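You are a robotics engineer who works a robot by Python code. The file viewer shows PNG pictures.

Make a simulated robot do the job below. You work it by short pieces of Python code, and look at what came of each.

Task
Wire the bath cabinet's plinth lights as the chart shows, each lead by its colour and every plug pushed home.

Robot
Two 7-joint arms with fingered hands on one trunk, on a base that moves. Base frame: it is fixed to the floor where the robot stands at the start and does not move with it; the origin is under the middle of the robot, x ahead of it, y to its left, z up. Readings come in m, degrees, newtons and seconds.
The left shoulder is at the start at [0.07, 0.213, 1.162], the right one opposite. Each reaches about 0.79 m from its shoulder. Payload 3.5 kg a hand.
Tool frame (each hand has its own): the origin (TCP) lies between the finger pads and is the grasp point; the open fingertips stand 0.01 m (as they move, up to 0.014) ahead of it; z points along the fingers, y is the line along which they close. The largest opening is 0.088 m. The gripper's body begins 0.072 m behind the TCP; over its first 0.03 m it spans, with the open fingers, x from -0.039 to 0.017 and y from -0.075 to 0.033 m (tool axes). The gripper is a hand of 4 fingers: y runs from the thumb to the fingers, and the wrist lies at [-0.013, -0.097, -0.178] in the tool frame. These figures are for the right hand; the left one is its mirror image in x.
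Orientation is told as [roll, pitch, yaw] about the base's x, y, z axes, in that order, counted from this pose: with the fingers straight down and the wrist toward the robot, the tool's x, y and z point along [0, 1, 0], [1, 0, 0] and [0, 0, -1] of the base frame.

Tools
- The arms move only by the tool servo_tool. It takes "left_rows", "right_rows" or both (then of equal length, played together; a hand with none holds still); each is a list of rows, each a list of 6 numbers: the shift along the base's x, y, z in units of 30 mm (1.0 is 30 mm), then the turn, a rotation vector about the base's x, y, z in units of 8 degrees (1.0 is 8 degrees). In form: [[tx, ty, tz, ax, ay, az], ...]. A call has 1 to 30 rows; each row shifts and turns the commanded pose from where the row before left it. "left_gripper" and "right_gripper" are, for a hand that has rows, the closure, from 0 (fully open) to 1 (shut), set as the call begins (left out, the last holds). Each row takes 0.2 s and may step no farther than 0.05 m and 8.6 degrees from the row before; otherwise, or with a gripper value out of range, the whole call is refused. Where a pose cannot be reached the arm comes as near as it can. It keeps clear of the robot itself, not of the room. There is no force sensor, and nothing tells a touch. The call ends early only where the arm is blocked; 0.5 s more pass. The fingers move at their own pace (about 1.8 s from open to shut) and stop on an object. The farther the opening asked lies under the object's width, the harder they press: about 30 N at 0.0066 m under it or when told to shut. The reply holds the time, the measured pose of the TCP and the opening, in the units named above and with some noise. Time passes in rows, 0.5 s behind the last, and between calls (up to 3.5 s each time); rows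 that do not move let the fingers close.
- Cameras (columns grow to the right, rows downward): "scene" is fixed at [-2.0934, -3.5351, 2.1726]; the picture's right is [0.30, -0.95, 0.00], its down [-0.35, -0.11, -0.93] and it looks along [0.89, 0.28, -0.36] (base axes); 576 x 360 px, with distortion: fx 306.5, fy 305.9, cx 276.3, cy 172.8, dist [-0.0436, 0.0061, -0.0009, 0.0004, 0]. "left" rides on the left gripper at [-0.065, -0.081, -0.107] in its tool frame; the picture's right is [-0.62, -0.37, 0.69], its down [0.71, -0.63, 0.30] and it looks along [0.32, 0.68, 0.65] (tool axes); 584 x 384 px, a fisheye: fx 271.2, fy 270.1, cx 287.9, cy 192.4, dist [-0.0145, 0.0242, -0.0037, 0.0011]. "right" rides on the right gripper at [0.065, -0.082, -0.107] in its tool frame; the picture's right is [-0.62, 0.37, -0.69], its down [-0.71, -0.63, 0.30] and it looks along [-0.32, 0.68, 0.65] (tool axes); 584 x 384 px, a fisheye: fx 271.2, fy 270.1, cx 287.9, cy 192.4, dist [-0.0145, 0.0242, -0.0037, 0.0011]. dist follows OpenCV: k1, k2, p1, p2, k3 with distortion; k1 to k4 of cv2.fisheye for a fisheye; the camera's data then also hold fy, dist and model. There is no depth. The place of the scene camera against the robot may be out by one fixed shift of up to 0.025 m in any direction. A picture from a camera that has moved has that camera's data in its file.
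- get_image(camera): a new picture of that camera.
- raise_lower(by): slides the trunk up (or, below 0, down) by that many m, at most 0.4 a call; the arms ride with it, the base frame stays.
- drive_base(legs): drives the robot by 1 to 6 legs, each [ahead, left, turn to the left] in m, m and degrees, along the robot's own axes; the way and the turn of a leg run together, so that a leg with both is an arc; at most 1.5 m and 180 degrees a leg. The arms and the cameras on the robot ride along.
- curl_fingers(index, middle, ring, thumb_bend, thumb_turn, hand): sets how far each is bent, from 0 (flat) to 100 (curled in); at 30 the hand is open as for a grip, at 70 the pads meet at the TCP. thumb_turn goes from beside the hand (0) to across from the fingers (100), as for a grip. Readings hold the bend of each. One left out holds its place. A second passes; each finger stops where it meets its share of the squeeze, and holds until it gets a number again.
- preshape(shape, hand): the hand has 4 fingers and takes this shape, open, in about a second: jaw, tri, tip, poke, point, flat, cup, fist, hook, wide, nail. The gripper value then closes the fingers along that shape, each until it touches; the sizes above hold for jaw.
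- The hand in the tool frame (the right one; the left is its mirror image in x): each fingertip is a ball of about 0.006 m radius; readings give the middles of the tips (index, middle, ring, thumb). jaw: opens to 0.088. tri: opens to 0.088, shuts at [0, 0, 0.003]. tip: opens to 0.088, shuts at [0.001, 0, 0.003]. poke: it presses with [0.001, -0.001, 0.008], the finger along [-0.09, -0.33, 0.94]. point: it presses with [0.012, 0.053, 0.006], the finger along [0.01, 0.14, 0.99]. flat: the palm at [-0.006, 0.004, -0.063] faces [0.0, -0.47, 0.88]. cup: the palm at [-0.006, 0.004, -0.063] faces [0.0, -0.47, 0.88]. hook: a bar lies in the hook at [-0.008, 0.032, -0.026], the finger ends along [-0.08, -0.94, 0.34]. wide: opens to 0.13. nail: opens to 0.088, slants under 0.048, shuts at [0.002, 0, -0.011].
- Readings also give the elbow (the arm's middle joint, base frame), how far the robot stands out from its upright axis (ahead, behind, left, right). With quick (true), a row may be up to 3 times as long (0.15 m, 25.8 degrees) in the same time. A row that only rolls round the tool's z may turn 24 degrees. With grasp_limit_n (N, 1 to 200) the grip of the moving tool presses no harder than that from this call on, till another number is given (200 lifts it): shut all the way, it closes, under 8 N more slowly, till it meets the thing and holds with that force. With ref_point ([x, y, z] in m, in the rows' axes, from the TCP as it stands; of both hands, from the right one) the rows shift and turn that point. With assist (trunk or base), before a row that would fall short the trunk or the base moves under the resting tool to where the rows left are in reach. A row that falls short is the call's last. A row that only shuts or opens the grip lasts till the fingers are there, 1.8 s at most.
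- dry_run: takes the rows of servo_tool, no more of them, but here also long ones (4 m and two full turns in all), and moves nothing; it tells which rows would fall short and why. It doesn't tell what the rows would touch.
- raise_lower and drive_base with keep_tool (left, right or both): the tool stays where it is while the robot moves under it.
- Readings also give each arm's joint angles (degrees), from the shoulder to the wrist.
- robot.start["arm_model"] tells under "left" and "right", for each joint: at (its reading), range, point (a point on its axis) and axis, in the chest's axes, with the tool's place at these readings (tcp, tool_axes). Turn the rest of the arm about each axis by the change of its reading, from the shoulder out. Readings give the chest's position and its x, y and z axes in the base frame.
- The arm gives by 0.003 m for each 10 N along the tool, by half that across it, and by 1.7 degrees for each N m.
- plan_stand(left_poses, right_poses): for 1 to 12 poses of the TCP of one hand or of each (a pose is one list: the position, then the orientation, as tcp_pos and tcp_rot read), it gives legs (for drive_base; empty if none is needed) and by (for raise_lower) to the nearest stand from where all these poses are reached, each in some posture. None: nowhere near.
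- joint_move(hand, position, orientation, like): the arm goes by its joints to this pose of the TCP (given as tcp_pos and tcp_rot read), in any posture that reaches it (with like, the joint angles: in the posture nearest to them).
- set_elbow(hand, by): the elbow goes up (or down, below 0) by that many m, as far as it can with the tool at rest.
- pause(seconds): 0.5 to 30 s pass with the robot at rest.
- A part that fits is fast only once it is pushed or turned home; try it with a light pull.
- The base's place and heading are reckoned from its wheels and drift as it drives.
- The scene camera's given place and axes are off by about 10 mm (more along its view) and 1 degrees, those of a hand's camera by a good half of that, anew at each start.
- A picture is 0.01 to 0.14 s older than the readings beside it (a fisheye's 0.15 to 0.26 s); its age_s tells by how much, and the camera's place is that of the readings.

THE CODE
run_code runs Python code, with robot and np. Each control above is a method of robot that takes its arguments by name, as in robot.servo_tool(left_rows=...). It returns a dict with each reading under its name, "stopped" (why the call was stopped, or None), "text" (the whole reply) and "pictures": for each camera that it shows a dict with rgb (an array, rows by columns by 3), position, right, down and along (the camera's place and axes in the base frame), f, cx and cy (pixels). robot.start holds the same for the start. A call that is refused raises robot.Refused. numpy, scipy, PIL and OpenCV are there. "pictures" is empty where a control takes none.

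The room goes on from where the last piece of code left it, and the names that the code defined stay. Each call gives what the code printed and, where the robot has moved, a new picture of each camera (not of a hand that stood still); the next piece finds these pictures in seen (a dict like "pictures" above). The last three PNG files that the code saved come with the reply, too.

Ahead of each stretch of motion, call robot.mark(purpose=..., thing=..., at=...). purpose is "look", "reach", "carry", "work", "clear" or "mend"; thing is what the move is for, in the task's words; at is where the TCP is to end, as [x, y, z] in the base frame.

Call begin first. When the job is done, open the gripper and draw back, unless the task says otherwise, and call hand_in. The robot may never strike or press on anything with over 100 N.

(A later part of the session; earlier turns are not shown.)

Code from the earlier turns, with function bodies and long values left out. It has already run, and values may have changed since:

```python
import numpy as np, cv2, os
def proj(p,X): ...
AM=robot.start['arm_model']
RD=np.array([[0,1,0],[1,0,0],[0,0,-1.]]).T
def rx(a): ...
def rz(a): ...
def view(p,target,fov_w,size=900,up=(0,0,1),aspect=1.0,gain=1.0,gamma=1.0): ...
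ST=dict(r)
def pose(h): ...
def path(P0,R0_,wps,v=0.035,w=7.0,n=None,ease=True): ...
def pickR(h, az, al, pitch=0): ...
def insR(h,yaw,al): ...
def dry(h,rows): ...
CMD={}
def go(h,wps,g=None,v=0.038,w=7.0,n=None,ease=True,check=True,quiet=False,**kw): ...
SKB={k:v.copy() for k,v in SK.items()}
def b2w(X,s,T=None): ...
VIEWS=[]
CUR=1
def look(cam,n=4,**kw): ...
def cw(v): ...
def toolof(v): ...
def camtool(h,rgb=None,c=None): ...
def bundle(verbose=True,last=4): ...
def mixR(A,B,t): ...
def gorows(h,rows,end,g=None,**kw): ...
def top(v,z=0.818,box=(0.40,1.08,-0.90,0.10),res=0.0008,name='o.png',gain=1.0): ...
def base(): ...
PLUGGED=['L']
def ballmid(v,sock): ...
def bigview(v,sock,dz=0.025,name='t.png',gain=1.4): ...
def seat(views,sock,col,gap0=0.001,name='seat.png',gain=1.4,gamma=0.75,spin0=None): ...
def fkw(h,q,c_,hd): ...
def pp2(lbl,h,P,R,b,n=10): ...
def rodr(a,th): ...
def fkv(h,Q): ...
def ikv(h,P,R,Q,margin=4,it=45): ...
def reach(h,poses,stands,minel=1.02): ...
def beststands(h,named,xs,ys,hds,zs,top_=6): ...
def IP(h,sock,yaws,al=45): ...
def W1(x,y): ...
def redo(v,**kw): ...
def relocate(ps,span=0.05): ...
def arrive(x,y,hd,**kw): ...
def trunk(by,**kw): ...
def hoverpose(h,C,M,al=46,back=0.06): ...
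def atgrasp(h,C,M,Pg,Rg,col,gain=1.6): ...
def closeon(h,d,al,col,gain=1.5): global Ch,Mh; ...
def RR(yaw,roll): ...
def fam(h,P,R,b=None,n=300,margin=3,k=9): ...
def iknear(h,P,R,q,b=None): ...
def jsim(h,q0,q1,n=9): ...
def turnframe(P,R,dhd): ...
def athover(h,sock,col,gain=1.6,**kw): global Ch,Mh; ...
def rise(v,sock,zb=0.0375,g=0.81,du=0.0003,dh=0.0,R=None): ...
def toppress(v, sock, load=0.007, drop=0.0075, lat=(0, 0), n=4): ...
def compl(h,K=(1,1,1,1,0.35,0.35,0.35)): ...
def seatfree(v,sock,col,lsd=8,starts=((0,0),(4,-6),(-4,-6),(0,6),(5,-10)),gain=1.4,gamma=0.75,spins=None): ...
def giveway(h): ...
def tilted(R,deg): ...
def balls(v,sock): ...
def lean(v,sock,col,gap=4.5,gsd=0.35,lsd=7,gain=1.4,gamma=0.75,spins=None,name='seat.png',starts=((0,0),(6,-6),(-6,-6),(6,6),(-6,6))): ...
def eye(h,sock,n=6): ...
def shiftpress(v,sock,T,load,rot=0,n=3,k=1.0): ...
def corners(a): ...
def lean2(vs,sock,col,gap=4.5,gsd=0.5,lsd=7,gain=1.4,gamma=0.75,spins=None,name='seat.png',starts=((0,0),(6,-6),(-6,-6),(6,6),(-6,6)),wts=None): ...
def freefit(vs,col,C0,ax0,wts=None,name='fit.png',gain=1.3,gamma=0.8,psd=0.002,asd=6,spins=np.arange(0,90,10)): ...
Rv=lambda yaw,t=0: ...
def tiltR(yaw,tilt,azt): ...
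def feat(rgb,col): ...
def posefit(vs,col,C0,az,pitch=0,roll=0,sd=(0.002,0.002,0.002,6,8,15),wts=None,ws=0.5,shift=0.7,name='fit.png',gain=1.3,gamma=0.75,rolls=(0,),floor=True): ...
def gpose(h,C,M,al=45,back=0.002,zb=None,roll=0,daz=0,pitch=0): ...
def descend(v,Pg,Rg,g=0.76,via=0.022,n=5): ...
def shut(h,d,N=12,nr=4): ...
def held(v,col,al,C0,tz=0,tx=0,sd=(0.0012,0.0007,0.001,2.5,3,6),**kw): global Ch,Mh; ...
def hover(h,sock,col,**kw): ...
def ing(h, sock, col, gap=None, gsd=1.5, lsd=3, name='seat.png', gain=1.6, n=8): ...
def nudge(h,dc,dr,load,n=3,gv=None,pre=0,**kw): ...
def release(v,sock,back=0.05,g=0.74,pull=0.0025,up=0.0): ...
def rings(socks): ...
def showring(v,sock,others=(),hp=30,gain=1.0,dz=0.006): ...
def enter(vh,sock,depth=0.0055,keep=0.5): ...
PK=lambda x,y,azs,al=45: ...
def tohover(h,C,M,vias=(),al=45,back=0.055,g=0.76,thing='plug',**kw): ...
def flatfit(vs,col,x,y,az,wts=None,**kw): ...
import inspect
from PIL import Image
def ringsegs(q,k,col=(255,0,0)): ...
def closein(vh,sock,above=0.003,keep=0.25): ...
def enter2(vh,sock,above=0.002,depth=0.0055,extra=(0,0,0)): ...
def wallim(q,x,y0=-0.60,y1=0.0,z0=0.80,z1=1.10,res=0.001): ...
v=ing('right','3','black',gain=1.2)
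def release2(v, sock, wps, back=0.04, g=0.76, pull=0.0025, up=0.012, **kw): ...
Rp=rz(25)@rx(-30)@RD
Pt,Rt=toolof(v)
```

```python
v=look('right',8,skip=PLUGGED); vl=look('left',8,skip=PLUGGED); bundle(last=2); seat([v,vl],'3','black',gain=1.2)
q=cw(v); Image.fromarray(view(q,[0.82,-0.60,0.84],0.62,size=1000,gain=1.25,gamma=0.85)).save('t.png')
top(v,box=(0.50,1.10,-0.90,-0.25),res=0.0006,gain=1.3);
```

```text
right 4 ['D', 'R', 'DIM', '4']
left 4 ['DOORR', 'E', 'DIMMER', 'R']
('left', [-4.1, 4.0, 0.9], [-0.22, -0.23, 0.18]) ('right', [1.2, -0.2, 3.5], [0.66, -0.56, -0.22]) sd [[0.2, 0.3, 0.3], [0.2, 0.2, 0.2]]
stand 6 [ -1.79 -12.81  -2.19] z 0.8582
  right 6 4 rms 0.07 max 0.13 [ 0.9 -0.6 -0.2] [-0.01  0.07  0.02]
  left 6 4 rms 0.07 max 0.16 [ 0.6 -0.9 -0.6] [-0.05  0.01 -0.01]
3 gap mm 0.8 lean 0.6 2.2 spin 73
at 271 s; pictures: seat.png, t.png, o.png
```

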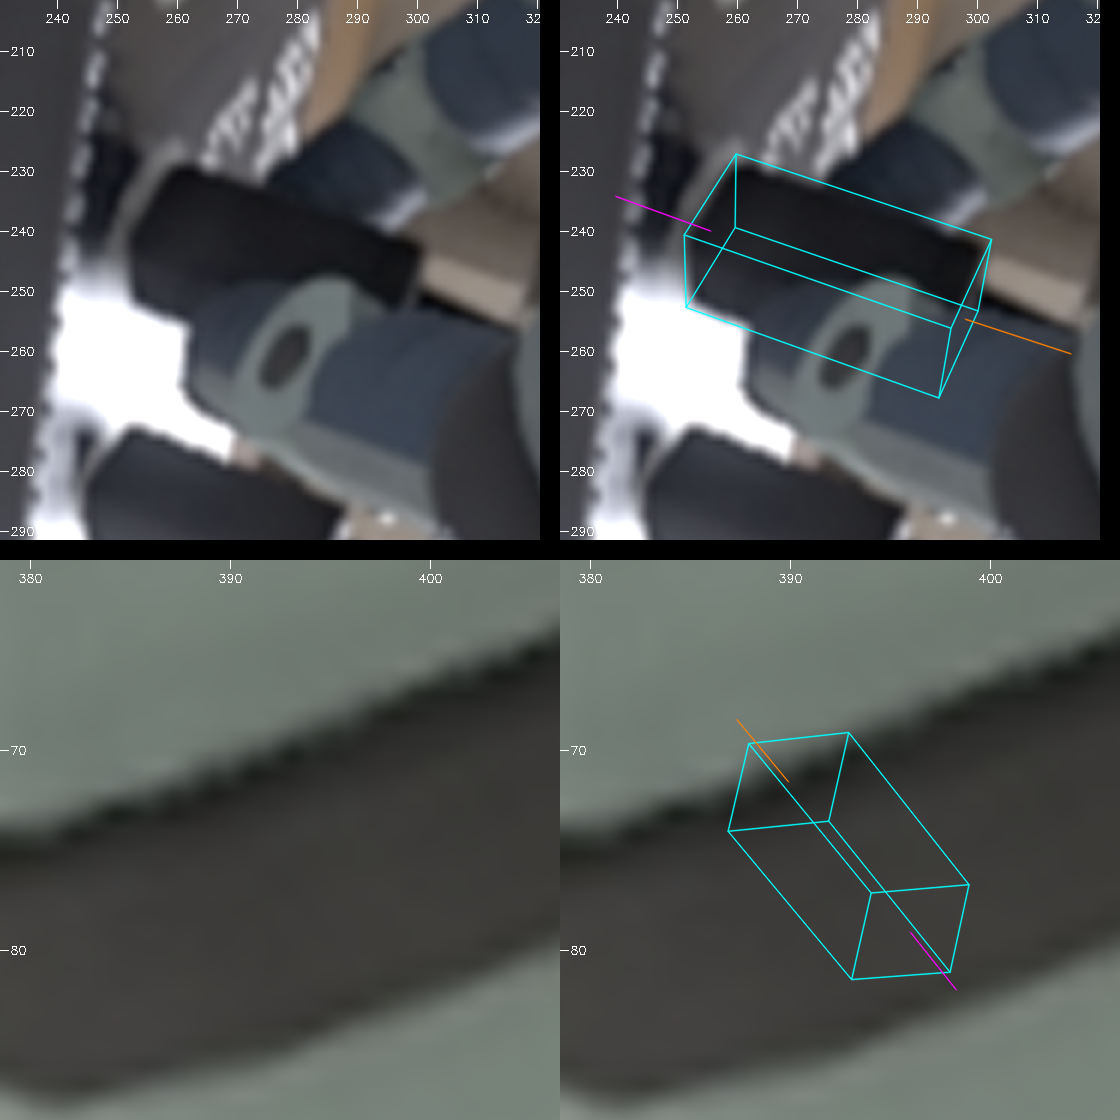

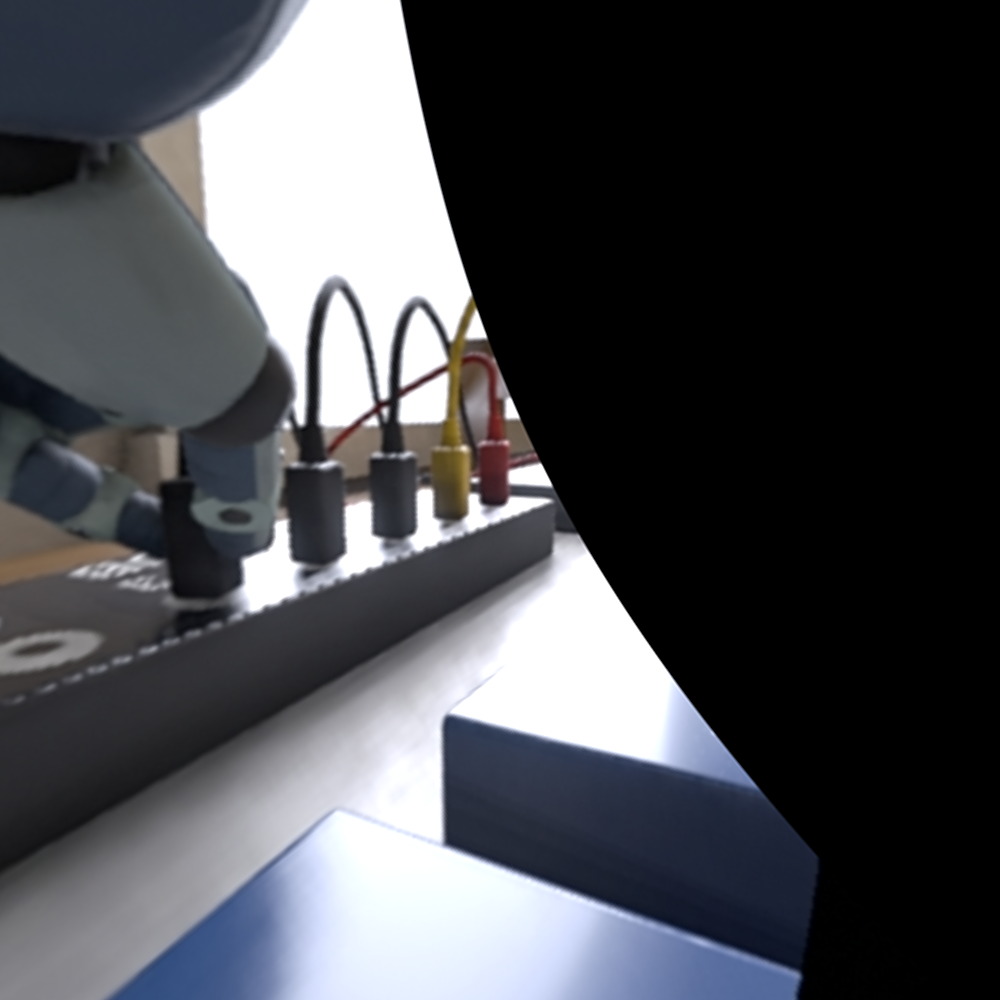

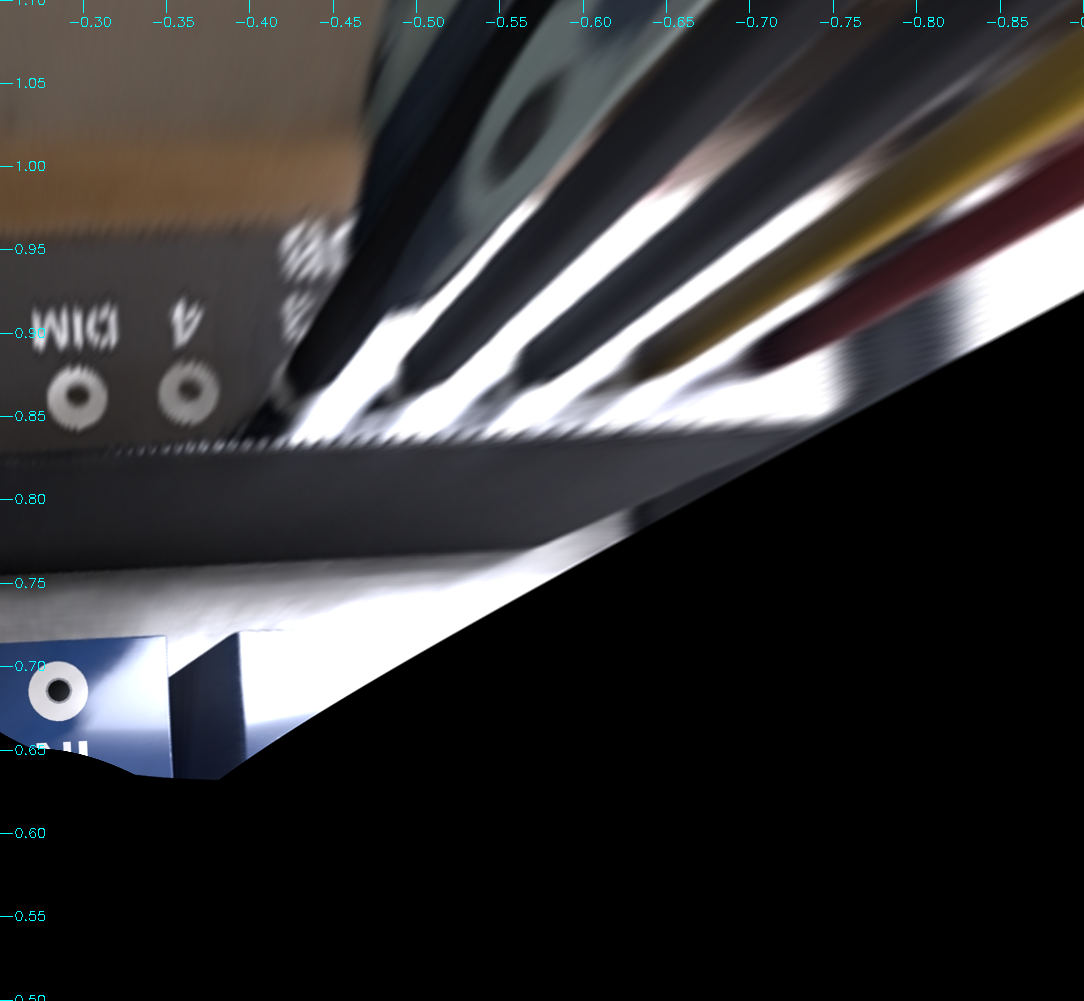

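```python
qt=camtool('right',v['rgb'])
for yw,tl in [(25,-30),(10,-30),(0,-30),(10,-45),(0,-45),(20,-55)]:
    Rp=rz(yw)@rx(tl)@RD; Pp=np.array([0.79,-0.36,1.15])
    X=np.array([[0.93,-0.77,0.82],[0.985,-0.675,0.82],[0.6,-0.79,0.82],[0.68,-0.545,0.86],[0.97,-0.58,0.82]])
    print(yw,tl,np.round(proj(qt,(X-Pp)@Rp)).astype(int).tolist())
```

```text
25 -30 [[184, 352], [191, 309], [75, 452], [49, 352], [177, 277]]
10 -30 [[207, 314], [208, 272], [125, 425], [85, 345], [190, 244]]
0 -30 [[219, 286], [216, 245], [152, 403], [105, 337], [196, 220]]
10 -45 [[159, 279], [166, 237], [69, 387], [37, 306], [153, 206]]
0 -45 [[174, 252], [177, 211], [97, 366], [59, 297], [162, 183]]
20 -55 [[110, 277], [124, 234], [-1, 380], [-19, 281], [118, 200]]
at 271 s; pictures: none, as the robot has not moved
```

```python
Rp=rz(0)@rx(-40)@RD; Pp=np.array([0.78,-0.37,1.15]); Pt,Rt=toolof(v)
wps=[(np.array([0.755,-0.295,1.02]),mixR(Rt,Rp,0.4)),(Pp,Rp)]
t=dry('right',path(Pt,Rt,[(Pt-Rt[:,2]*0.04+[0,0,0.012],Rt)]+wps)); print(t)
if 'every row' in t: r=release2(v,'3',wps)
```

```text
every row is in reach
right 2 rows; stopped None pos [ 0.7496 -0.3448  0.8758] err mm [-2.   0.1 -1.2] rot err [0.1 0.2 0. ] w 0.007 q [128.8, -1.7, -19.3, 124.0, 38.0, 10.9, 13.8] chest z 1.0963
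right 13 rows; stopped None pos [ 0.7776 -0.3705  1.1499] err [-2.4 -0.5 -0.1] w 0.0214 q [158.4, -6.2, -35.0, 98.7, 41.2, -38.3, -16.9] chest z 1.0964
at 276 s; pictures: scene, right
```

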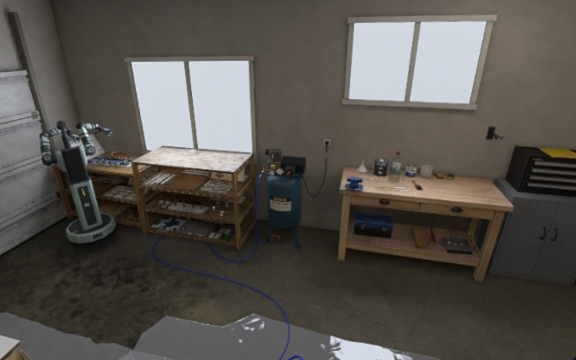

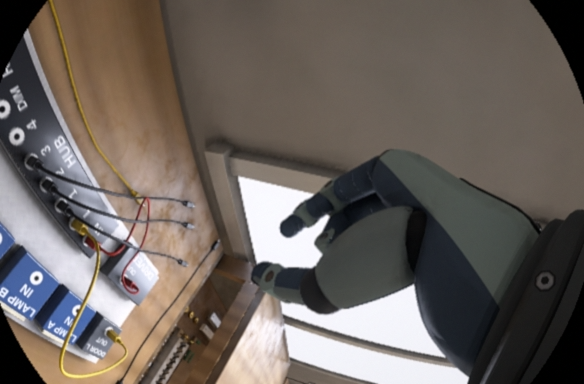

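```python
v=look('right',8,skip=PLUGGED); vl=look('left',8,skip=PLUGGED); bundle(last=2); seat([v,vl],'3','black',gain=1.2)
q=cw(v); Image.fromarray(view(q,[0.82,-0.60,0.84],0.62,size=1000,gain=1.25,gamma=0.85)).save('t.png')
top(v,box=(0.50,1.10,-0.90,-0.25),res=0.0006,gain=1.3);
```

```text
right 2 ['B', '4']
left 10 ['DOORR', 'E', 'D', 'COUT', 'CIN', 'B', 'DIMMER', 'R', 'DIM', '4']
('left', [-4.2, 4.0, 0.8], [-0.23, -0.24, 0.18]) ('right', [1.2, -0.1, 3.5], [0.67, -0.56, -0.22]) sd [[0.2, 0.3, 0.3], [0.2, 0.2, 0.2]]
stand 6 [ -1.79 -12.92  -2.19] z 0.8582
  right 6 2 rms 0.8 max 1.6 [-1.2  0.6 -1.8] [0.12 0.08 0.02]
  left 6 10 rms 0.03 max 0.06 [0.3 0.4 0.7] [ 0.03 -0.09  0.02]
3 gap mm 1.8 lean 0.2 0.7 spin 67
at 276 s; pictures: seat.png, t.png, o.png
```

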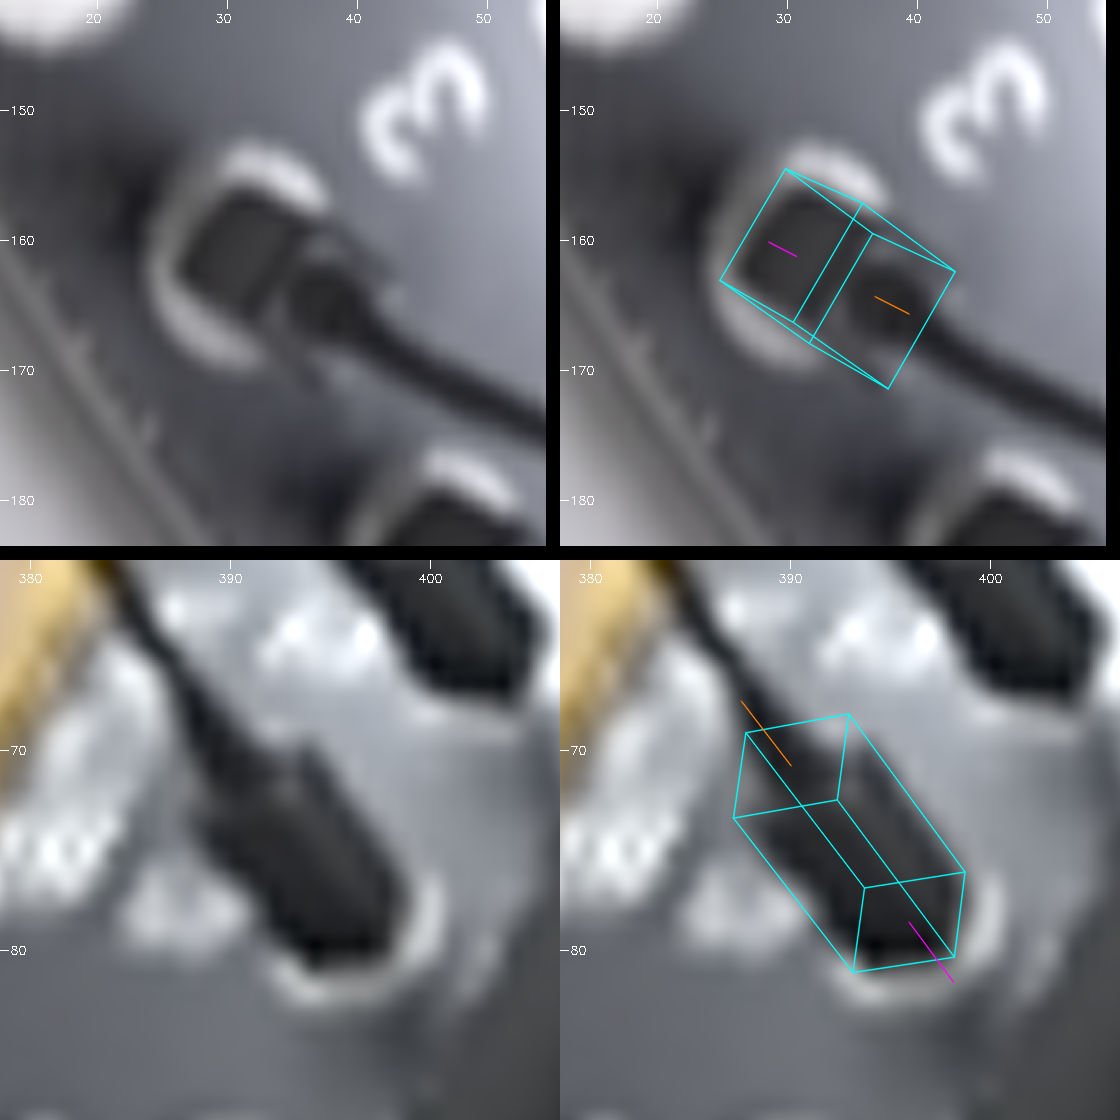

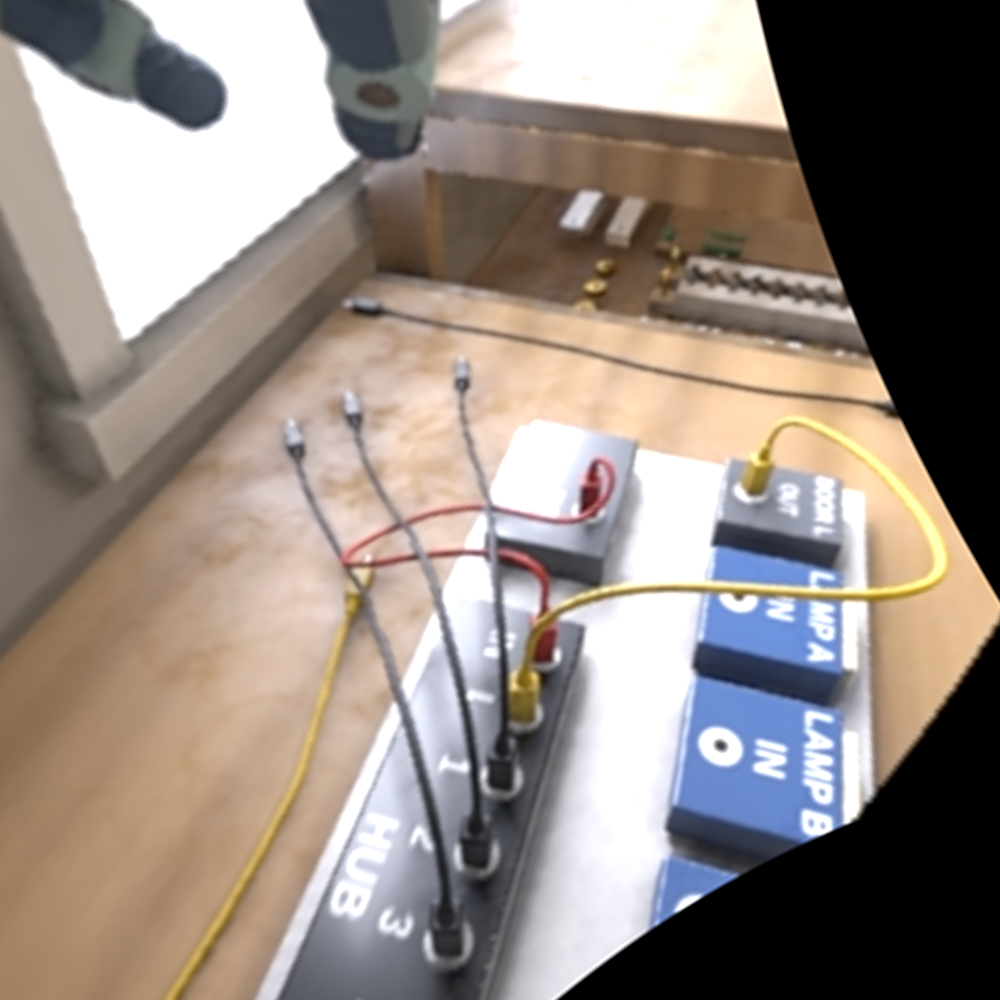

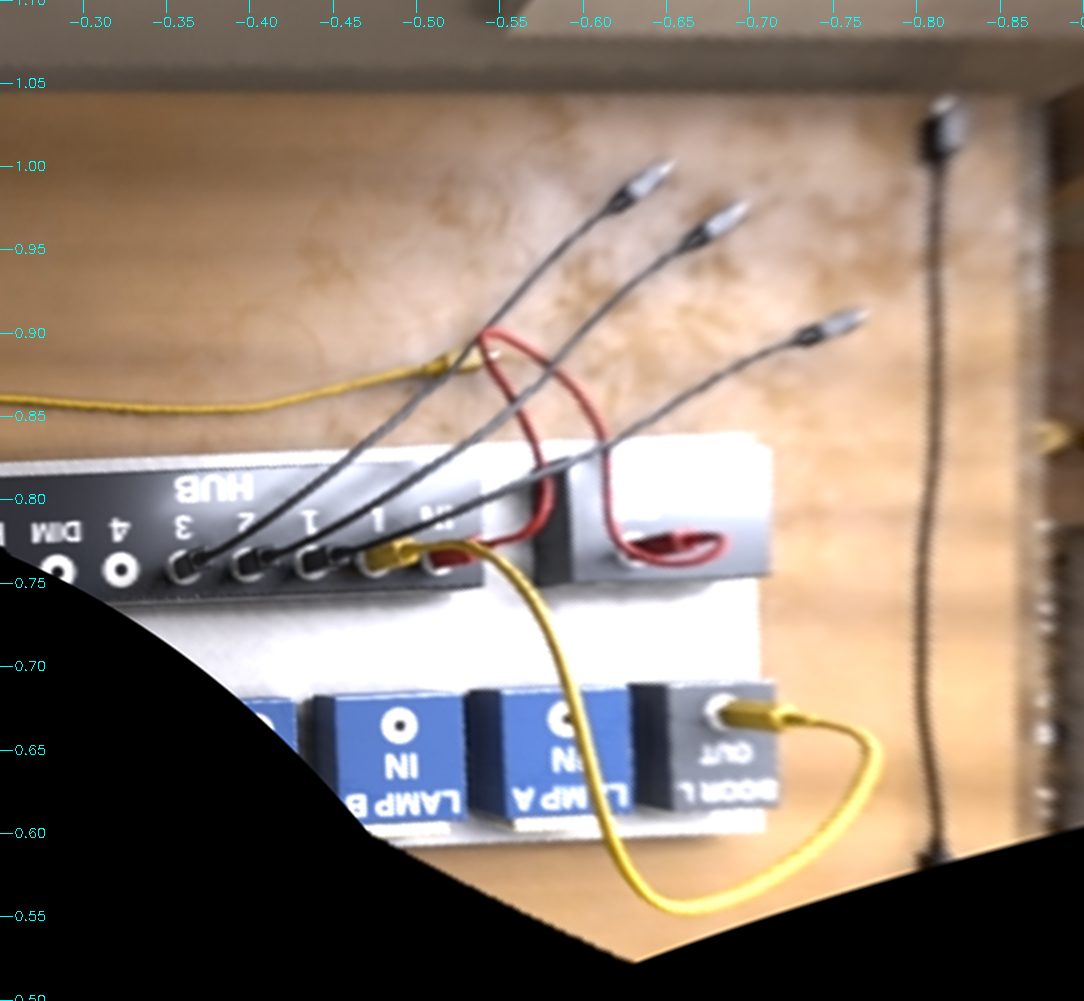

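```python
v['obs']={k:o for k,o in v['obs'].items() if k!='B'} if isinstance(v['obs'],dict) else [o for o in v['obs'] if o[0]!='B']
bundle(last=2)
for k in '123': seat([vl],k,'black',name=None)
V6R,V6L=v,vl
# yellow arch by space carving from several views
vs=[v,vl,VIEWS[151],VIEWS[141]]
g=np.stack(np.meshgrid(np.arange(0.50,0.80,0.003),np.arange(-0.72,-0.38,0.003),np.arange(0.885,1.08,0.003),indexing='ij'),-1).reshape(-1,3)
ok=np.ones(len(g),bool); cnt=np.zeros(len(g))
for w in vs[:3]:
    q=cw(w); F=cv2.dilate((feat(q['rgb'],'yellow')>0.25*np.percentile(feat(q['rgb'],'yellow'),99.7)).astype(np.uint8),np.ones((2,2)))
    uv=np.round(proj(q,g)).astype(int); ins=(uv[:,0]>=0)&(uv[:,0]<584)&(uv[:,1]>=0)&(uv[:,1]<384)&(np.hypot(uv[:,0]-288,uv[:,1]-192)<292)
    hit=F[np.clip(uv[:,1],0,383),np.clip(uv[:,0],0,583)]>0
    ok&=hit|~ins; cnt+=hit&ins
P=g[ok&(cnt>=2)]; print(len(P))
for y in np.arange(-0.42,-0.72,-0.02):
    s=P[np.abs(P[:,1]-y)<0.01]
    if len(s): print(round(y,2),np.round(np.median(s,0),3),np.round(s.min(0),3),np.round(s.max(0),3))
Image.fromarray(view(cw(vl),[0.68,-0.48,0.9],0.45,size=800,gain=1.1)).save('t.png')
```

```text
('left', [-4.2, 4.0, 0.8], [-0.22, -0.24, 0.18]) ('right', [1.2, -0.1, 3.5], [0.67, -0.56, -0.22]) sd [[0.2, 0.3, 0.3], [0.2, 0.2, 0.2]]
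stand 6 [ -1.76 -12.94  -2.18] z 0.8582
  right 6 1 rms 0.07 max 0.09 [-2.7  1.9 -0.3] [ 0.12  0.11 -0.  ]
  left 6 10 rms 0.03 max 0.06 [0.3 0.4 0.7] [ 0.03 -0.09  0.02]
1 gap mm 0.5 lean 0.3 1.2 spin 28
2 gap mm 0.9 lean -1.0 0.7 spin 53
3 gap mm 1.3 lean -0.0 0.0 spin 74
120
-0.44 [ 0.749 -0.447  0.894] [ 0.701 -0.45   0.885] [ 0.758 -0.432  0.969]
-0.46 [ 0.713 -0.453  0.954] [ 0.698 -0.459  0.885] [ 0.758 -0.453  0.969]
-0.6 [ 0.773 -0.609  0.984] [ 0.773 -0.609  0.984] [ 0.776 -0.606  0.984]
-0.62 [ 0.779 -0.618  0.984] [ 0.776 -0.624  0.981] [ 0.782 -0.612  0.984]
at 276 s; pictures: t.png
```

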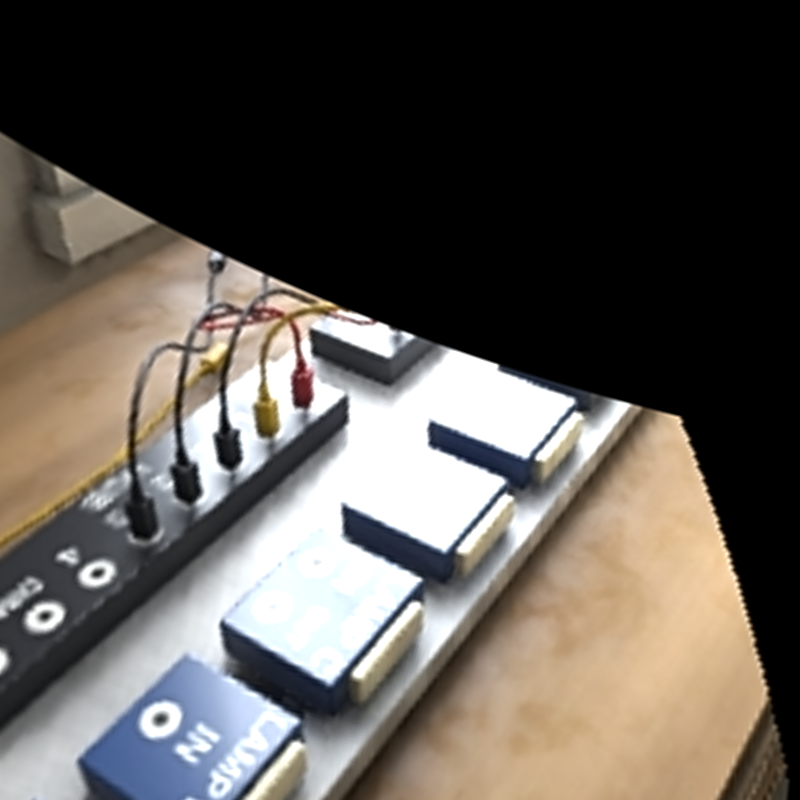

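```python
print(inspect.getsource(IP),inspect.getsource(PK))
def ip(h,k,yaws,al=42): return [(b2w(SKB[k],CUR)+[0,0,0.018],insR(h,y,al)) for y in yaws]
def pk(h,x,y,az,al=42): return [(np.array([x,y,0.821]),pickR(h,az,al))]
named={'T1':pk('left',0.905,-0.748,-72),'T2':pk('left',0.964,-0.68,-57),'T3':pk('left',0.989,-0.634,-52),
 'A':ip('left','A',[-60,-75]),'B':ip('left','B',[-75,-90]),'D':ip('left','D',[-70,-90]),'CIN':ip('left','CIN',[-70,-90]),'4':ip('left','4',[-80,-90]),'b4':pk('left',0.575,-0.81,180)}
import time; t=time.time()
beststands('left',named,[0.08,0.15],[-0.55,-0.65,-0.75,-0.85],[-35,-50,-65,-80],[1.10,1.2,1.3],top_=10); print(time.time()-t)
```

```text
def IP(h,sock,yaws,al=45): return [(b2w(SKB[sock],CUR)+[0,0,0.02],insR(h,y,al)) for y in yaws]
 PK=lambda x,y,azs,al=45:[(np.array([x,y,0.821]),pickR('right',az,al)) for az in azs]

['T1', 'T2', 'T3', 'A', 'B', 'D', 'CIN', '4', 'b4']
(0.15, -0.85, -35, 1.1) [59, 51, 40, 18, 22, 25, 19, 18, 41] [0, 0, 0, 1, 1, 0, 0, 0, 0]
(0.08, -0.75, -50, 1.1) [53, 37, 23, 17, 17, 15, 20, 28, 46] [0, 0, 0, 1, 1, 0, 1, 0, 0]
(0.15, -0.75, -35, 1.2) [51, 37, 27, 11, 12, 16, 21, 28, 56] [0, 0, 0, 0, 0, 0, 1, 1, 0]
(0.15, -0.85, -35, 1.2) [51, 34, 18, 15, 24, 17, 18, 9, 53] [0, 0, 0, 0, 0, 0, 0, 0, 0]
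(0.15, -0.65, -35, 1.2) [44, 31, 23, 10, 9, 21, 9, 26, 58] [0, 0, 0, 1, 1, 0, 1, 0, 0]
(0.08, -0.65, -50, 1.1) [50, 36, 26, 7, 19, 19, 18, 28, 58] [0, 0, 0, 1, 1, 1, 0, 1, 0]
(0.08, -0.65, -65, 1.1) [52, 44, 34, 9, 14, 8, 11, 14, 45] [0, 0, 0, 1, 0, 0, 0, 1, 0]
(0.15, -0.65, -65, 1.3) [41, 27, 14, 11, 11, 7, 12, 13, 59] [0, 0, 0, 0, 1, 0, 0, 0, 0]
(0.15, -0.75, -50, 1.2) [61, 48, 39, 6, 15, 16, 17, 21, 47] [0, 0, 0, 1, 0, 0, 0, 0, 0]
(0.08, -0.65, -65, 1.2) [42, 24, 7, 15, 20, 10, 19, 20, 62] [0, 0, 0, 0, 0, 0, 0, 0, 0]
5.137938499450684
at 276 s; pictures: none, as the robot has not moved
```

```python
beststands('left',named,[0.09,0.12,0.15],[-0.70,-0.75,-0.80,-0.85],[-25,-35,-45],[1.10,1.15],top_=8)
print(AM['left']['range'])
b=(0.12,-0.78,-38,1.12)
for k in named:
    sc,Q=reach('left',named[k],[b]); print(k,np.round(sc[0]).tolist(),np.round(Q[0]).astype(int).tolist())
print(ST['left_joint angles'],pose('left'),base())
```

```text
['T1', 'T2', 'T3', 'A', 'B', 'D', 'CIN', '4', 'b4']
(0.15, -0.85, -35, 1.1) [59, 51, 40, 18, 22, 25, 19, 18, 41] [0, 0, 0, 1, 1, 0, 0, 0, 0]
(0.12, -0.8, -35, 1.15) [50, 33, 19, 17, 26, 24, 27, 26, 54] [0, 0, 0, 1, 0, 0, 0, 0, 0]
(0.15, -0.85, -25, 1.1) [58, 42, 30, 16, 26, 31, 32, 26, 47] [0, 0, 0, 1, 1, 0, 1, 0, 0]
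(0.12, -0.8, -45, 1.1) [60, 48, 38, 17, 18, 16, 18, 22, 43] [0, 0, 0, 1, 1, 0, 1, 0, 0]
(0.15, -0.85, -35, 1.15) [59, 44, 31, 17, 24, 25, 26, 16, 46] [0, 0, 0, 1, 0, 0, 0, 0, 0]
(0.15, -0.85, -25, 1.15) [51, 34, 19, 15, 23, 25, 29, 25, 53] [0, 0, 0, 0, 0, 0, 0, 0, 0]
(0.12, -0.8, -45, 1.15) [57, 41, 29, 19, 23, 20, 23, 15, 48] [0, 0, 0, 1, 0, 0, 0, 0, 0]
(0.12, -0.8, -35, 1.1) [57, 41, 30, 14, 21, 26, 26, 33, 49] [0, 0, 0, 1, 1, 0, 1, 0, 0]
[[-66.0, 170.0], [-23.0, 147.0], [-147.0, 147.0], [2.0, 144.0], [-84.0, 84.0], [-115.0, 115.0], [-172.0, 172.0]]
T1 [57.0] [[106, 64, 28, 77, 0, 13, -2]]
T2 [42.0] [[102, 58, 24, 62, 3, 11, 16]]
T3 [31.0] [[96, 58, 27, 51, 4, 6, 19]]
A [7.0, 14.0] [[146, 51, -70, 136, -77, 33, -145], [15, 125, 88, 130, -45, 10, -152]]
B [23.0, 21.0] [[9, 124, 76, 116, -60, -4, -145], [27, 124, 71, 107, -48, -25, -151]]
D [25.0, 23.0] [[53, 122, 43, 73, -57, -31, -127], [88, 119, 33, 43, -60, -69, -125]]
CIN [20.0, 24.0] [[35, 127, 62, 105, -47, -14, -143], [36, 120, 58, 87, -60, -35, -140]]
4 [30.0, 22.0] [[58, 109, 49, 56, -54, -41, -122], [87, 108, 37, 42, -48, -63, -128]]
b4 [49.0] [[98, 68, 52, 95, 32, -49, -89]]
[138.6, -4.3, 69.7, 69.9, 34.4, -43.3, -54.8] (array([ 0.516 , -0.0937,  1.1256]), array([[ 0.2283,  0.9736, -0.0029],
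       [ 0.9736, -0.2284, -0.0047],
       [-0.0052, -0.0017, -1.    ]])) [ 0.1404 -0.4004 59.9   ]
at 276 s; pictures: none, as the robot has not moved
```

```python
for b in [(0.15,-0.85,-30,1.1),(0.15,-0.72,-50,1.12),(0.15,-0.60,-65,1.12),(0.15,-0.50,-80,1.12),(0.10,-0.45,-90,1.1)]:
    print('--',b)
    for k in ['T1','T2','T3','b4']:
        sc,Q=reach('left',named[k],[b]); print(' ',k,np.round(sc[0]).tolist(),np.round(Q[0]).astype(int).tolist())
    for k in ['A','B','CIN','D','4']:
        sc,Q=reach('left',ip('left',k,[-20,-40,-60,-80,-100]),[b]); print(' ',k,np.round(sc[0]).astype(int).tolist(),np.round(Q[0][1:4]).astype(int).tolist())
```

```text
-- (0.15, -0.85, -30, 1.1)
  T1 [62.0] [[103, 69, 44, 82, 6, 11, -14]]
  T2 [47.0] [[109, 56, 19, 67, 1, 9, 13]]
  T3 [36.0] [[102, 56, 23, 56, 2, 4, 15]]
  b4 [44.0] [[107, 67, 45, 100, 35, -51, -92]]
  A [-1, -1, 9, 19, 22] [[150, 143, 64, 140, 77, 48, -140], [16, 128, 93, 135, -39, 19, -147], [9, 128, 92, 124, -47, -7, -151]]
  B [10, 14, 18, 21, 26] [[17, 130, 89, 130, -37, 28, -132], [11, 129, 83, 120, -51, 4, -140], [5, 124, 81, 105, -63, -17, -141]]
  CIN [21, 18, 22, 25, 16] [[13, 129, 81, 117, -45, 16, -126], [9, 124, 74, 103, -62, -5, -130], [34, 122, 66, 88, -53, -35, -138]]
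  D [26, 27, 26, 22, -1] [[14, 120, 68, 89, -55, 3, -112], [48, 121, 55, 73, -49, -30, -125], [83, 115, 40, 42, -54, -67, -124]]
  4 [37, 28, 33, 23, -1] [[11, 119, 91, 87, -35, 4, -111], [40, 114, 75, 73, -34, -26, -127], [73, 104, 50, 43, -45, -58, -126]]
-- (0.15, -0.72, -50, 1.12)
  T1 [52.0] [[59, 88, 92, 92, 10, 25, -17]]
  T2 [61.0] [[102, 85, 45, 81, 13, 26, -4]]
  T3 [53.0] [[105, 85, 40, 73, 13, 22, -1]]
  b4 [38.0] [[123, 45, -19, 106, -44, -36, -54]]
  A [-1, -1, -1, 5, 9] [[104, 30, -26, 140, 80, 86, 45], [-35, 108, 143, 140, 80, 111, -15], [16, 126, 64, 139, -64, 6, -165]]
  B [-1, -1, 8, 12, 15] [[-40, 113, 137, 140, 80, 107, 30], [26, 129, 50, 136, -66, 14, -156], [36, 135, 48, 125, -54, -11, -158]]
  CIN [7, 12, 11, 13, 12] [[32, 133, 47, 132, -60, 26, -143], [26, 127, 40, 120, -73, 4, -145], [42, 134, 39, 108, -60, -22, -149]]
  D [14, 17, 7, 12, 11] [[34, 130, 34, 108, -64, 12, -126], [53, 140, 34, 96, -53, -18, -137], [63, 135, 27, 74, -66, -41, -132]]
  4 [32, 22, 16, 22, 20] [[19, 125, 59, 106, -51, 21, -114], [47, 131, 49, 95, -45, -9, -131], [56, 125, 38, 74, -59, -32, -129]]
-- (0.15, -0.6, -65, 1.12)
  T1 [50.0] [[106, 96, 46, 94, 14, 33, -11]]
  T2 [53.0] [[60, 94, 88, 84, 18, 33, 4]]
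  T3 [52.0] [[59, 95, 86, 79, 18, 30, 6]]
  b4 [39.0] [[126, 52, -20, 105, -43, -30, -48]]
  A [-1, -1, -1, -1, -1] [[112, 30, -7, 140, 80, 47, 35], [118, 56, -31, 140, 80, 111, 18], [-39, 108, 143, 140, 80, 111, -15]]
  B [-1, -1, -1, 6, 6] [[130, 65, -47, 140, 80, 104, 25], [63, 18, -55, 140, -3, 111, 15], [30, 128, 32, 137, -75, 0, -166]]
  CIN [-1, -1, 7, 5, 9] [[141, 69, -68, 140, 80, 111, 27], [43, 140, 26, 136, -66, 9, -159], [44, 142, 26, 124, -62, -13, -159]]
  D [12, 7, 6, 4, 4] [[43, 140, 20, 124, -67, 18, -139], [48, 141, 14, 111, -72, -4, -142], [55, 138, 8, 93, -80, -22, -139]]
  4 [20, 14, 16, 8, 13] [[31, 133, 45, 120, -52, 30, -122], [35, 129, 32, 109, -68, 9, -130], [52, 139, 33, 96, -57, -21, -139]]
-- (0.15, -0.5, -80, 1.12)
  T1 [47.0] [[57, 100, 86, 91, 13, 34, 4]]
  T2 [47.0] [[59, 100, 83, 82, 21, 34, 15]]
  T3 [49.0] [[121, 57, -44, 78, -2, 23, 75]]
  b4 [43.0] [[106, 97, 48, 101, 26, -31, -72]]
  A [-1, -1, -1, -1, -1] [[119, 37, -8, 140, 80, 36, 34], [130, 64, -34, 140, 80, 97, 14], [-62, 124, 143, 140, 80, 111, 20]]
  B [-1, -1, -1, -1, 4] [[163, 70, -62, 140, 80, 82, 12], [139, 71, -60, 140, 80, 111, 20], [65, 24, -49, 140, 5, 111, 11]]
  CIN [-1, -1, -1, 5, 5] [[166, 74, -94, 140, 78, 111, 28], [58, 35, -45, 140, -1, 111, 15], [46, 142, 11, 131, -73, -6, -163]]
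  D [4, 4, -1, -1, -1] [[48, 143, 5, 132, -78, 25, -145], [35, 39, -32, 132, -10, 111, 14], [-62, 101, 117, 135, 57, 111, 1]]
  4 [15, 17, 6, 9, 4] [[27, 128, 31, 126, -67, 40, -119], [44, 141, 23, 118, -63, 13, -135], [49, 136, 13, 102, -75, -7, -136]]
-- (0.1, -0.45, -90, 1.1)
  T1 [44.0] [[55, 103, 84, 75, 14, 21, 8]]
  T2 [44.0] [[121, 64, -49, 64, -5, 13, 77]]
  T3 [38.0] [[114, 67, -51, 58, -7, 9, 84]]
  b4 [46.0] [[67, 101, 82, 89, 18, -44, -68]]
  A [8, -1, -1, -1, 10] [[166, 56, -43, 140, 80, 47, 5], [83, 29, -44, 140, 80, 88, 84], [-62, 127, 127, 140, 78, 111, 35]]
  B [-1, -1, -1, 6, 9] [[78, 36, -81, 140, -80, 61, -43], [130, 64, -66, 140, 80, 110, 40], [36, 141, 29, 137, -67, 13, -153]]
  CIN [-1, -1, 6, 6, 5] [[116, 67, -60, 140, 80, 96, 57], [38, 141, 19, 138, -73, 24, -146], [40, 141, 13, 126, -76, 1, -148]]
  D [10, 5, 4, -1, -1] [[73, 79, -40, 130, 57, 110, 51], [47, 143, 0, 117, -79, 10, -135], [34, 58, -22, 121, 23, 111, 24]]
  4 [23, 18, 12, 4, 4] [[18, 129, 35, 119, -54, 40, -94], [37, 135, 19, 110, -67, 19, -117], [50, 143, 16, 96, -68, -7, -126]]
at 276 s; pictures: none, as the robot has not moved
```

```python
stands=[(x,y,hd) for x in (0.10,0.15) for y in (-0.15,-0.22,-0.30,-0.38) for hd in (-60,-75,-90,-105)]
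res=[]
for b in stands:
    sp,Qp=reach('left',named['T1']+named['T2']+named['T3'],[b+(1.08,)])
    out=[]
    for z in (1.10,1.2,1.3):
        si,Qi=reach('left',ip('left','A',[-45,-70])+ip('left','B',[-45,-70]),[b+(z,)]); out.append(np.round(si[0]).astype(int).tolist())
    print(b,np.round(sp[0]).astype(int).tolist(),out)
```

```text
(0.1, -0.15, -60) [-1, -1, -1] [[16, 31, 21, 34], [27, 43, 16, 33], [1, 39, 34, 47]]
(0.1, -0.15, -75) [-1, -1, -1] [[21, 36, 22, 23], [19, 35, 21, 32], [30, 51, 24, 44]]
(0.1, -0.15, -90) [-1, -1, -1] [[33, 31, 26, 14], [34, 39, 35, 26], [35, 50, 36, 42]]
(0.1, -0.15, -105) [-1, -1, -1] [[37, 24, 20, 12], [45, 36, 31, 22], [48, 51, 46, 40]]
(0.1, -0.22, -60) [-1, -1, -1] [[20, 33, 24, 22], [19, 35, 13, 32], [34, 49, 26, 48]]
(0.1, -0.22, -75) [-1, -1, -1] [[22, 28, 22, 12], [21, 34, 23, 23], [24, 45, 23, 40]]
(0.1, -0.22, -90) [-1, -1, -1] [[30, 18, 13, 5], [37, 30, 24, 17], [36, 46, 39, 35]]
(0.1, -0.22, -105) [-1, -1, -1] [[24, 15, 10, 5], [33, 25, 21, 17], [50, 42, 39, 35]]
(0.1, -0.3, -60) [-1, -1, -1] [[23, 25, 19, 9], [14, 33, 14, 21], [28, 49, 24, 38]]
(0.1, -0.3, -75) [12, -1, -1] [[25, 14, 8, -1], [23, 25, 20, 14], [24, 41, 28, 32]]
(0.1, -0.3, -90) [31, 17, 12] [[16, 6, -1, -1], [26, 18, 15, 11], [39, 37, 33, 30]]
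(0.1, -0.3, -105) [34, 19, 11] [[12, 6, -1, -1], [23, 17, 16, 15], [40, 36, 33, 30]]
(0.1, -0.38, -60) [20, -1, -1] [[21, 11, 6, -1], [14, 23, 18, 12], [25, 39, 26, 31]]
(0.1, -0.38, -75) [41, 30, 26] [[11, -1, -1, -1], [22, 15, 12, 9], [27, 33, 27, 27]]
(0.1, -0.38, -90) [47, 38, 33] [[4, -1, -1, -1], [17, 13, 10, 11], [34, 31, 29, 23]]
(0.1, -0.38, -105) [46, 33, 26] [[4, -1, -1, 6], [17, 16, 14, 10], [34, 33, 32, 21]]
(0.15, -0.15, -60) [-1, -1, -1] [[11, 24, 14, 25], [20, 34, 10, 28], [18, 45, 23, 38]]
(0.15, -0.15, -75) [-1, -1, -1] [[17, 30, 21, 17], [14, 26, 15, 18], [26, 42, 16, 34]]
(0.15, -0.15, -90) [-1, -1, -1] [[27, 25, 20, 7], [28, 28, 30, 20], [29, 41, 30, 34]]
(0.15, -0.15, -105) [-1, -1, -1] [[30, 17, 12, -1], [40, 28, 24, 15], [43, 45, 40, 33]]
(0.15, -0.22, -60) [-1, -1, -1] [[14, 26, 14, 15], [11, 29, 6, 25], [27, 40, 17, 35]]
(0.15, -0.22, -75) [-1, -1, -1] [[20, 22, 16, 4], [16, 21, 17, 15], [18, 36, 17, 31]]
(0.15, -0.22, -90) [24, 13, 14] [[24, 11, 6, -1], [30, 23, 18, 10], [30, 35, 31, 29]]
(0.15, -0.22, -105) [34, 24, 23] [[17, 6, -1, -1], [27, 18, 14, 9], [44, 36, 32, 27]]
(0.15, -0.3, -60) [0, -1, -1] [[15, 18, 10, -1], [7, 27, 6, 14], [18, 38, 16, 31]]
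(0.15, -0.3, -75) [37, 28, 29] [[18, 6, -1, -1], [17, 17, 14, 7], [18, 33, 22, 25]]
(0.15, -0.3, -90) [47, 41, 40] [[9, -1, -1, -1], [20, 12, 8, 4], [32, 30, 26, 23]]
(0.15, -0.3, -105) [42, 44, 41] [[-1, -1, -1, -1], [16, 10, 7, 6], [33, 29, 27, 22]]
(0.15, -0.38, -60) [41, 33, 33] [[10, -1, -1, -1], [6, 15, 10, 5], [16, 33, 17, 25]]
(0.15, -0.38, -75) [54, 49, 48] [[-1, -1, -1, -1], [15, 8, 5, -1], [21, 27, 18, 20]]
(0.15, -0.38, -90) [48, 48, 45] [[-1, -1, -1, -1], [10, 5, -1, -1], [26, 24, 23, 15]]
(0.15, -0.38, -105) [49, 51, 49] [[-1, -1, -1, -1], [8, 7, 5, 6], [28, 24, 26, 13]]
at 276 s; pictures: none, as the robot has not moved
```

```python
for b in [(0.15,-0.36,-90,1.22),(0.15,-0.36,-90,1.26),(0.15,-0.36,-100,1.26),(0.15,-0.33,-100,1.22),(0.15,-0.40,-100,1.3)]:
    print('--',b)
    for k in ['T1','T2','T3','b4']:
        sc,Q=reach('left',named[k],[b]); print(' ',k,np.round(sc[0]).tolist(),np.round(Q[0]).astype(int).tolist(),end='')
    print()
    for k in ['A','B','CIN','D','4']:
        sc,Q=reach('left',ip('left',k,[-20,-45,-70,-90]),[b]); print(' ',k,np.round(sc[0]).astype(int).tolist(),np.round(Q[0][1:4]).astype(int).tolist())
for b in [(0.135,-0.1,-90,1.26),(0.135,0.0,-90,1.26),(0.135,0.0,-70,1.26)]:
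    print('--',b)
    for k in ['CIN','D','4']:
        sc,Q=reach('left',ip('left',k,[-20,-45,-70,-90]),[b]); print(' ',k,np.round(sc[0]).astype(int).tolist(),np.round(Q[0][1:4]).astype(int).tolist())
```

```text
-- (0.15, -0.36, -90, 1.22)
  T1 [39.0] [[87, 55, -6, 59, 5, 23, 72]]  T2 [29.0] [[78, 59, 0, 49, 12, 14, 81]]  T3 [25.0] [[73, 61, -1, 45, 11, 10, 87]]  b4 [48.0] [[53, 74, 79, 68, -5, -38, -58]]
  A [26, 16, 10, 12] [[98, 24, -6, 128, 68, 36, 45], [73, 95, 56, 134, 67, 89, -42], [100, 58, -8, 132, 71, 103, 1]]
  B [15, 7, 7, -1] [[77, 16, -12, 137, 73, 46, 78], [30, 95, 77, 137, 73, 103, -18], [69, 27, -34, 135, 0, 111, -11]]
  CIN [9, 5, -1, -1] [[87, 123, 34, 139, 64, 97, -41], [-59, 95, 143, 136, 64, 111, -6], [59, 27, -32, 133, -5, 111, -10]]
  D [10, 11, 4, 4] [[64, 67, -15, 133, 5, 104, -10], [76, 143, -10, 120, -79, 12, -165], [74, 143, -10, 108, -75, -8, -163]]
  4 [22, 21, 12, 13] [[73, 54, -43, 123, -38, 83, -31], [70, 135, 10, 114, -64, 22, -149], [70, 134, 5, 102, -67, -1, -150]]
-- (0.15, -0.36, -90, 1.26)
  T1 [28.0] [[71, 53, 3, 48, 5, 20, 76]]  T2 [13.0] [[58, 55, 12, 33, 12, 8, 86]]  T3 [6.0] [[49, 56, 12, 26, 10, 2, 94]]  b4 [38.0] [[47, 67, 79, 58, -12, -41, -54]]
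  A [33, 22, 18, 17] [[86, 7, -16, 122, 50, 31, 51], [69, 85, 50, 126, 66, 91, -31], [86, 38, -16, 126, 31, 98, -12]]
  B [22, 15, 14, -1] [[72, 14, -10, 128, 69, 43, 74], [69, 29, -33, 130, -48, 101, -49], [65, 31, -26, 127, 0, 111, -17]]
  CIN [17, 14, 5, -1] [[47, 0, -19, 130, 69, 44, 107], [56, 36, -24, 128, -26, 110, -28], [59, 36, -20, 125, 7, 111, -12]]
  D [17, 14, 4, 5] [[52, 68, -1, 126, -2, 101, -19], [86, 143, -15, 112, -78, 14, -165], [85, 140, -19, 100, -79, -4, -161]]
  4 [30, 28, 15, 14] [[70, 64, -10, 116, 47, 81, 23], [81, 128, -3, 106, -69, 25, -147], [82, 131, -6, 94, -70, 2, -148]]
-- (0.15, -0.36, -100, 1.26)
  T1 [29.0] [[61, 69, 18, 49, 1, 22, 67]]  T2 [14.0] [[45, 61, 4, 34, 4, 8, 106]]  T3 [3.0] [[166, 122, 8, 23, 6, 21, -25]]  b4 [37.0] [[36, 75, 72, 57, -39, -37, -37]]
  A [29, 21, 17, 11] [[84, 28, -11, 123, 59, 39, 53], [103, 87, 2, 126, 67, 92, -14], [78, 53, -13, 124, 38, 104, -3]]
  B [21, 16, 13, -1] [[60, 18, -12, 128, 64, 47, 85], [65, 48, -22, 128, -21, 102, -30], [58, 44, -17, 124, 9, 111, -10]]
  CIN [17, 17, 4, 6] [[91, 115, 11, 127, 67, 97, -13], [46, 57, -3, 124, 1, 111, -13], [85, 141, -13, 111, -75, 7, -166]]
  D [22, 15, -1, -1] [[17, 72, 29, 121, 5, 100, -8], [11, 47, 9, 111, -15, 111, -13], [12, 42, -1, 106, -13, 111, -15]]
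  4 [32, 33, 10, 7] [[45, 73, -10, 111, -40, 81, -41], [19, 63, 16, 103, 34, 105, 21], [87, 139, -18, 82, -77, 2, -139]]
-- (0.15, -0.33, -100, 1.22)
  T1 [35.0] [[80, 61, -12, 55, 1, 20, 82]]  T2 [23.0] [[66, 64, -4, 43, 6, 9, 96]]  T3 [17.0] [[55, 65, -3, 37, 4, 4, 105]]  b4 [44.0] [[47, 80, 72, 64, -25, -39, -43]]
  A [27, 16, 12, 13] [[98, 31, -14, 128, 60, 38, 43], [29, 99, 90, 132, 66, 86, -28], [92, 49, -23, 131, 43, 100, 1]]
  B [16, 9, 9, -1] [[75, 24, -15, 135, 66, 49, 76], [22, 97, 74, 135, 68, 101, -10], [64, 36, -31, 132, 0, 111, -8]]
  CIN [11, 7, 4, -1] [[83, 128, 34, 137, 68, 94, -32], [62, 54, -19, 133, 2, 111, -10], [52, 34, -28, 130, -10, 111, -9]]
  D [12, 13, -1, -1] [[26, 86, 32, 130, 30, 102, 1], [35, 59, -1, 124, 9, 111, 1], [32, 34, -21, 121, -21, 111, -13]]
  4 [25, 25, 11, 7] [[64, 67, -36, 119, -54, 80, -45], [71, 133, -3, 109, -73, 26, -141], [75, 135, -9, 95, -77, 5, -142]]
-- (0.15, -0.4, -100, 1.3)
  T1 [22.0] [[46, 56, 1, 42, -1, 24, 99]]  T2 [-1.0] [[14, 47, -56, 15, -4, 3, -168]]  T3 [-1.0] [[20, 41, -59, 35, -5, 14, -168]]  b4 [26.0] [[23, 67, 73, 46, -53, -35, -30]]
  A [34, 26, 22, 9] [[69, 23, -9, 117, 58, 40, 63], [75, 60, -11, 121, -14, 93, -46], [60, 52, -3, 116, 28, 106, -8]]
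  B [27, 24, 12, 6] [[44, 5, -17, 120, 56, 41, 96], [50, 59, 3, 119, 3, 103, -22], [97, 135, -20, 106, -77, 15, -166]]
  CIN [26, 21, 5, 4] [[24, 79, 37, 119, -7, 94, -35], [25, 58, 19, 112, 9, 110, -11], [96, 142, -25, 95, -80, 5, -159]]
  D [33, 17, 4, 4] [[-1, 64, 43, 108, -3, 98, -12], [-20, -15, -33, 86, 80, 11, 129], [-43, -15, -60, 69, 80, -12, 120]]
  4 [42, 35, 14, -1] [[21, 64, 24, 100, 34, 80, 25], [4, 56, 25, 90, 22, 101, 13], [-5, 46, 14, 78, 0, 111, -4]]
-- (0.135, -0.1, -90, 1.26)
  CIN [35, 32, 26, 24] [[95, 9, -13, 108, 47, 18, 32], [86, 3, -21, 117, 48, 47, 38], [93, 26, -16, 120, 38, 79, -1]]
  D [30, 20, 17, 14] [[83, 6, -18, 124, 49, 33, 56], [85, 83, 28, 127, 64, 92, -27], [83, 40, -17, 127, 30, 101, -10]]
  4 [41, 36, 31, 30] [[91, 21, -25, 108, 36, 32, 26], [76, 101, 34, 113, -34, 61, -130], [44, 99, 49, 109, -54, 40, -140]]
-- (0.135, 0.0, -90, 1.26)
  CIN [32, 30, 29, 35] [[94, 7, -13, 88, 45, 2, 19], [95, 6, -18, 102, 39, 33, 14], [99, 18, -18, 109, 23, 60, -16]]
  D [34, 32, 25, 23] [[94, 9, -13, 111, 48, 20, 35], [84, 3, -20, 119, 52, 48, 43], [92, 31, -11, 121, 47, 82, 0]]
  4 [41, 42, 41, 40] [[94, 19, -20, 93, 37, 16, 16], [103, 37, -15, 103, 29, 52, -18], [110, 57, -28, 104, -36, 56, -92]]
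-- (0.135, 0.0, -70, 1.26)
  CIN [14, 23, 40, 48] [[51, 28, 122, 61, 59, 92, -84], [61, 44, 92, 86, 44, 75, -91], [99, 30, 22, 96, 22, 56, -67]]
  D [15, 13, 31, 29] [[96, -10, -5, 97, 52, 9, 23], [53, 62, 91, 110, 41, 84, -87], [97, 53, 13, 115, -32, 68, -122]]
  4 [22, 24, 51, 47] [[92, 17, 17, 72, 60, 21, -14], [70, 61, 73, 93, 23, 64, -100], [99, 56, 20, 97, -11, 49, -108]]
at 276 s; pictures: none, as the robot has not moved
```

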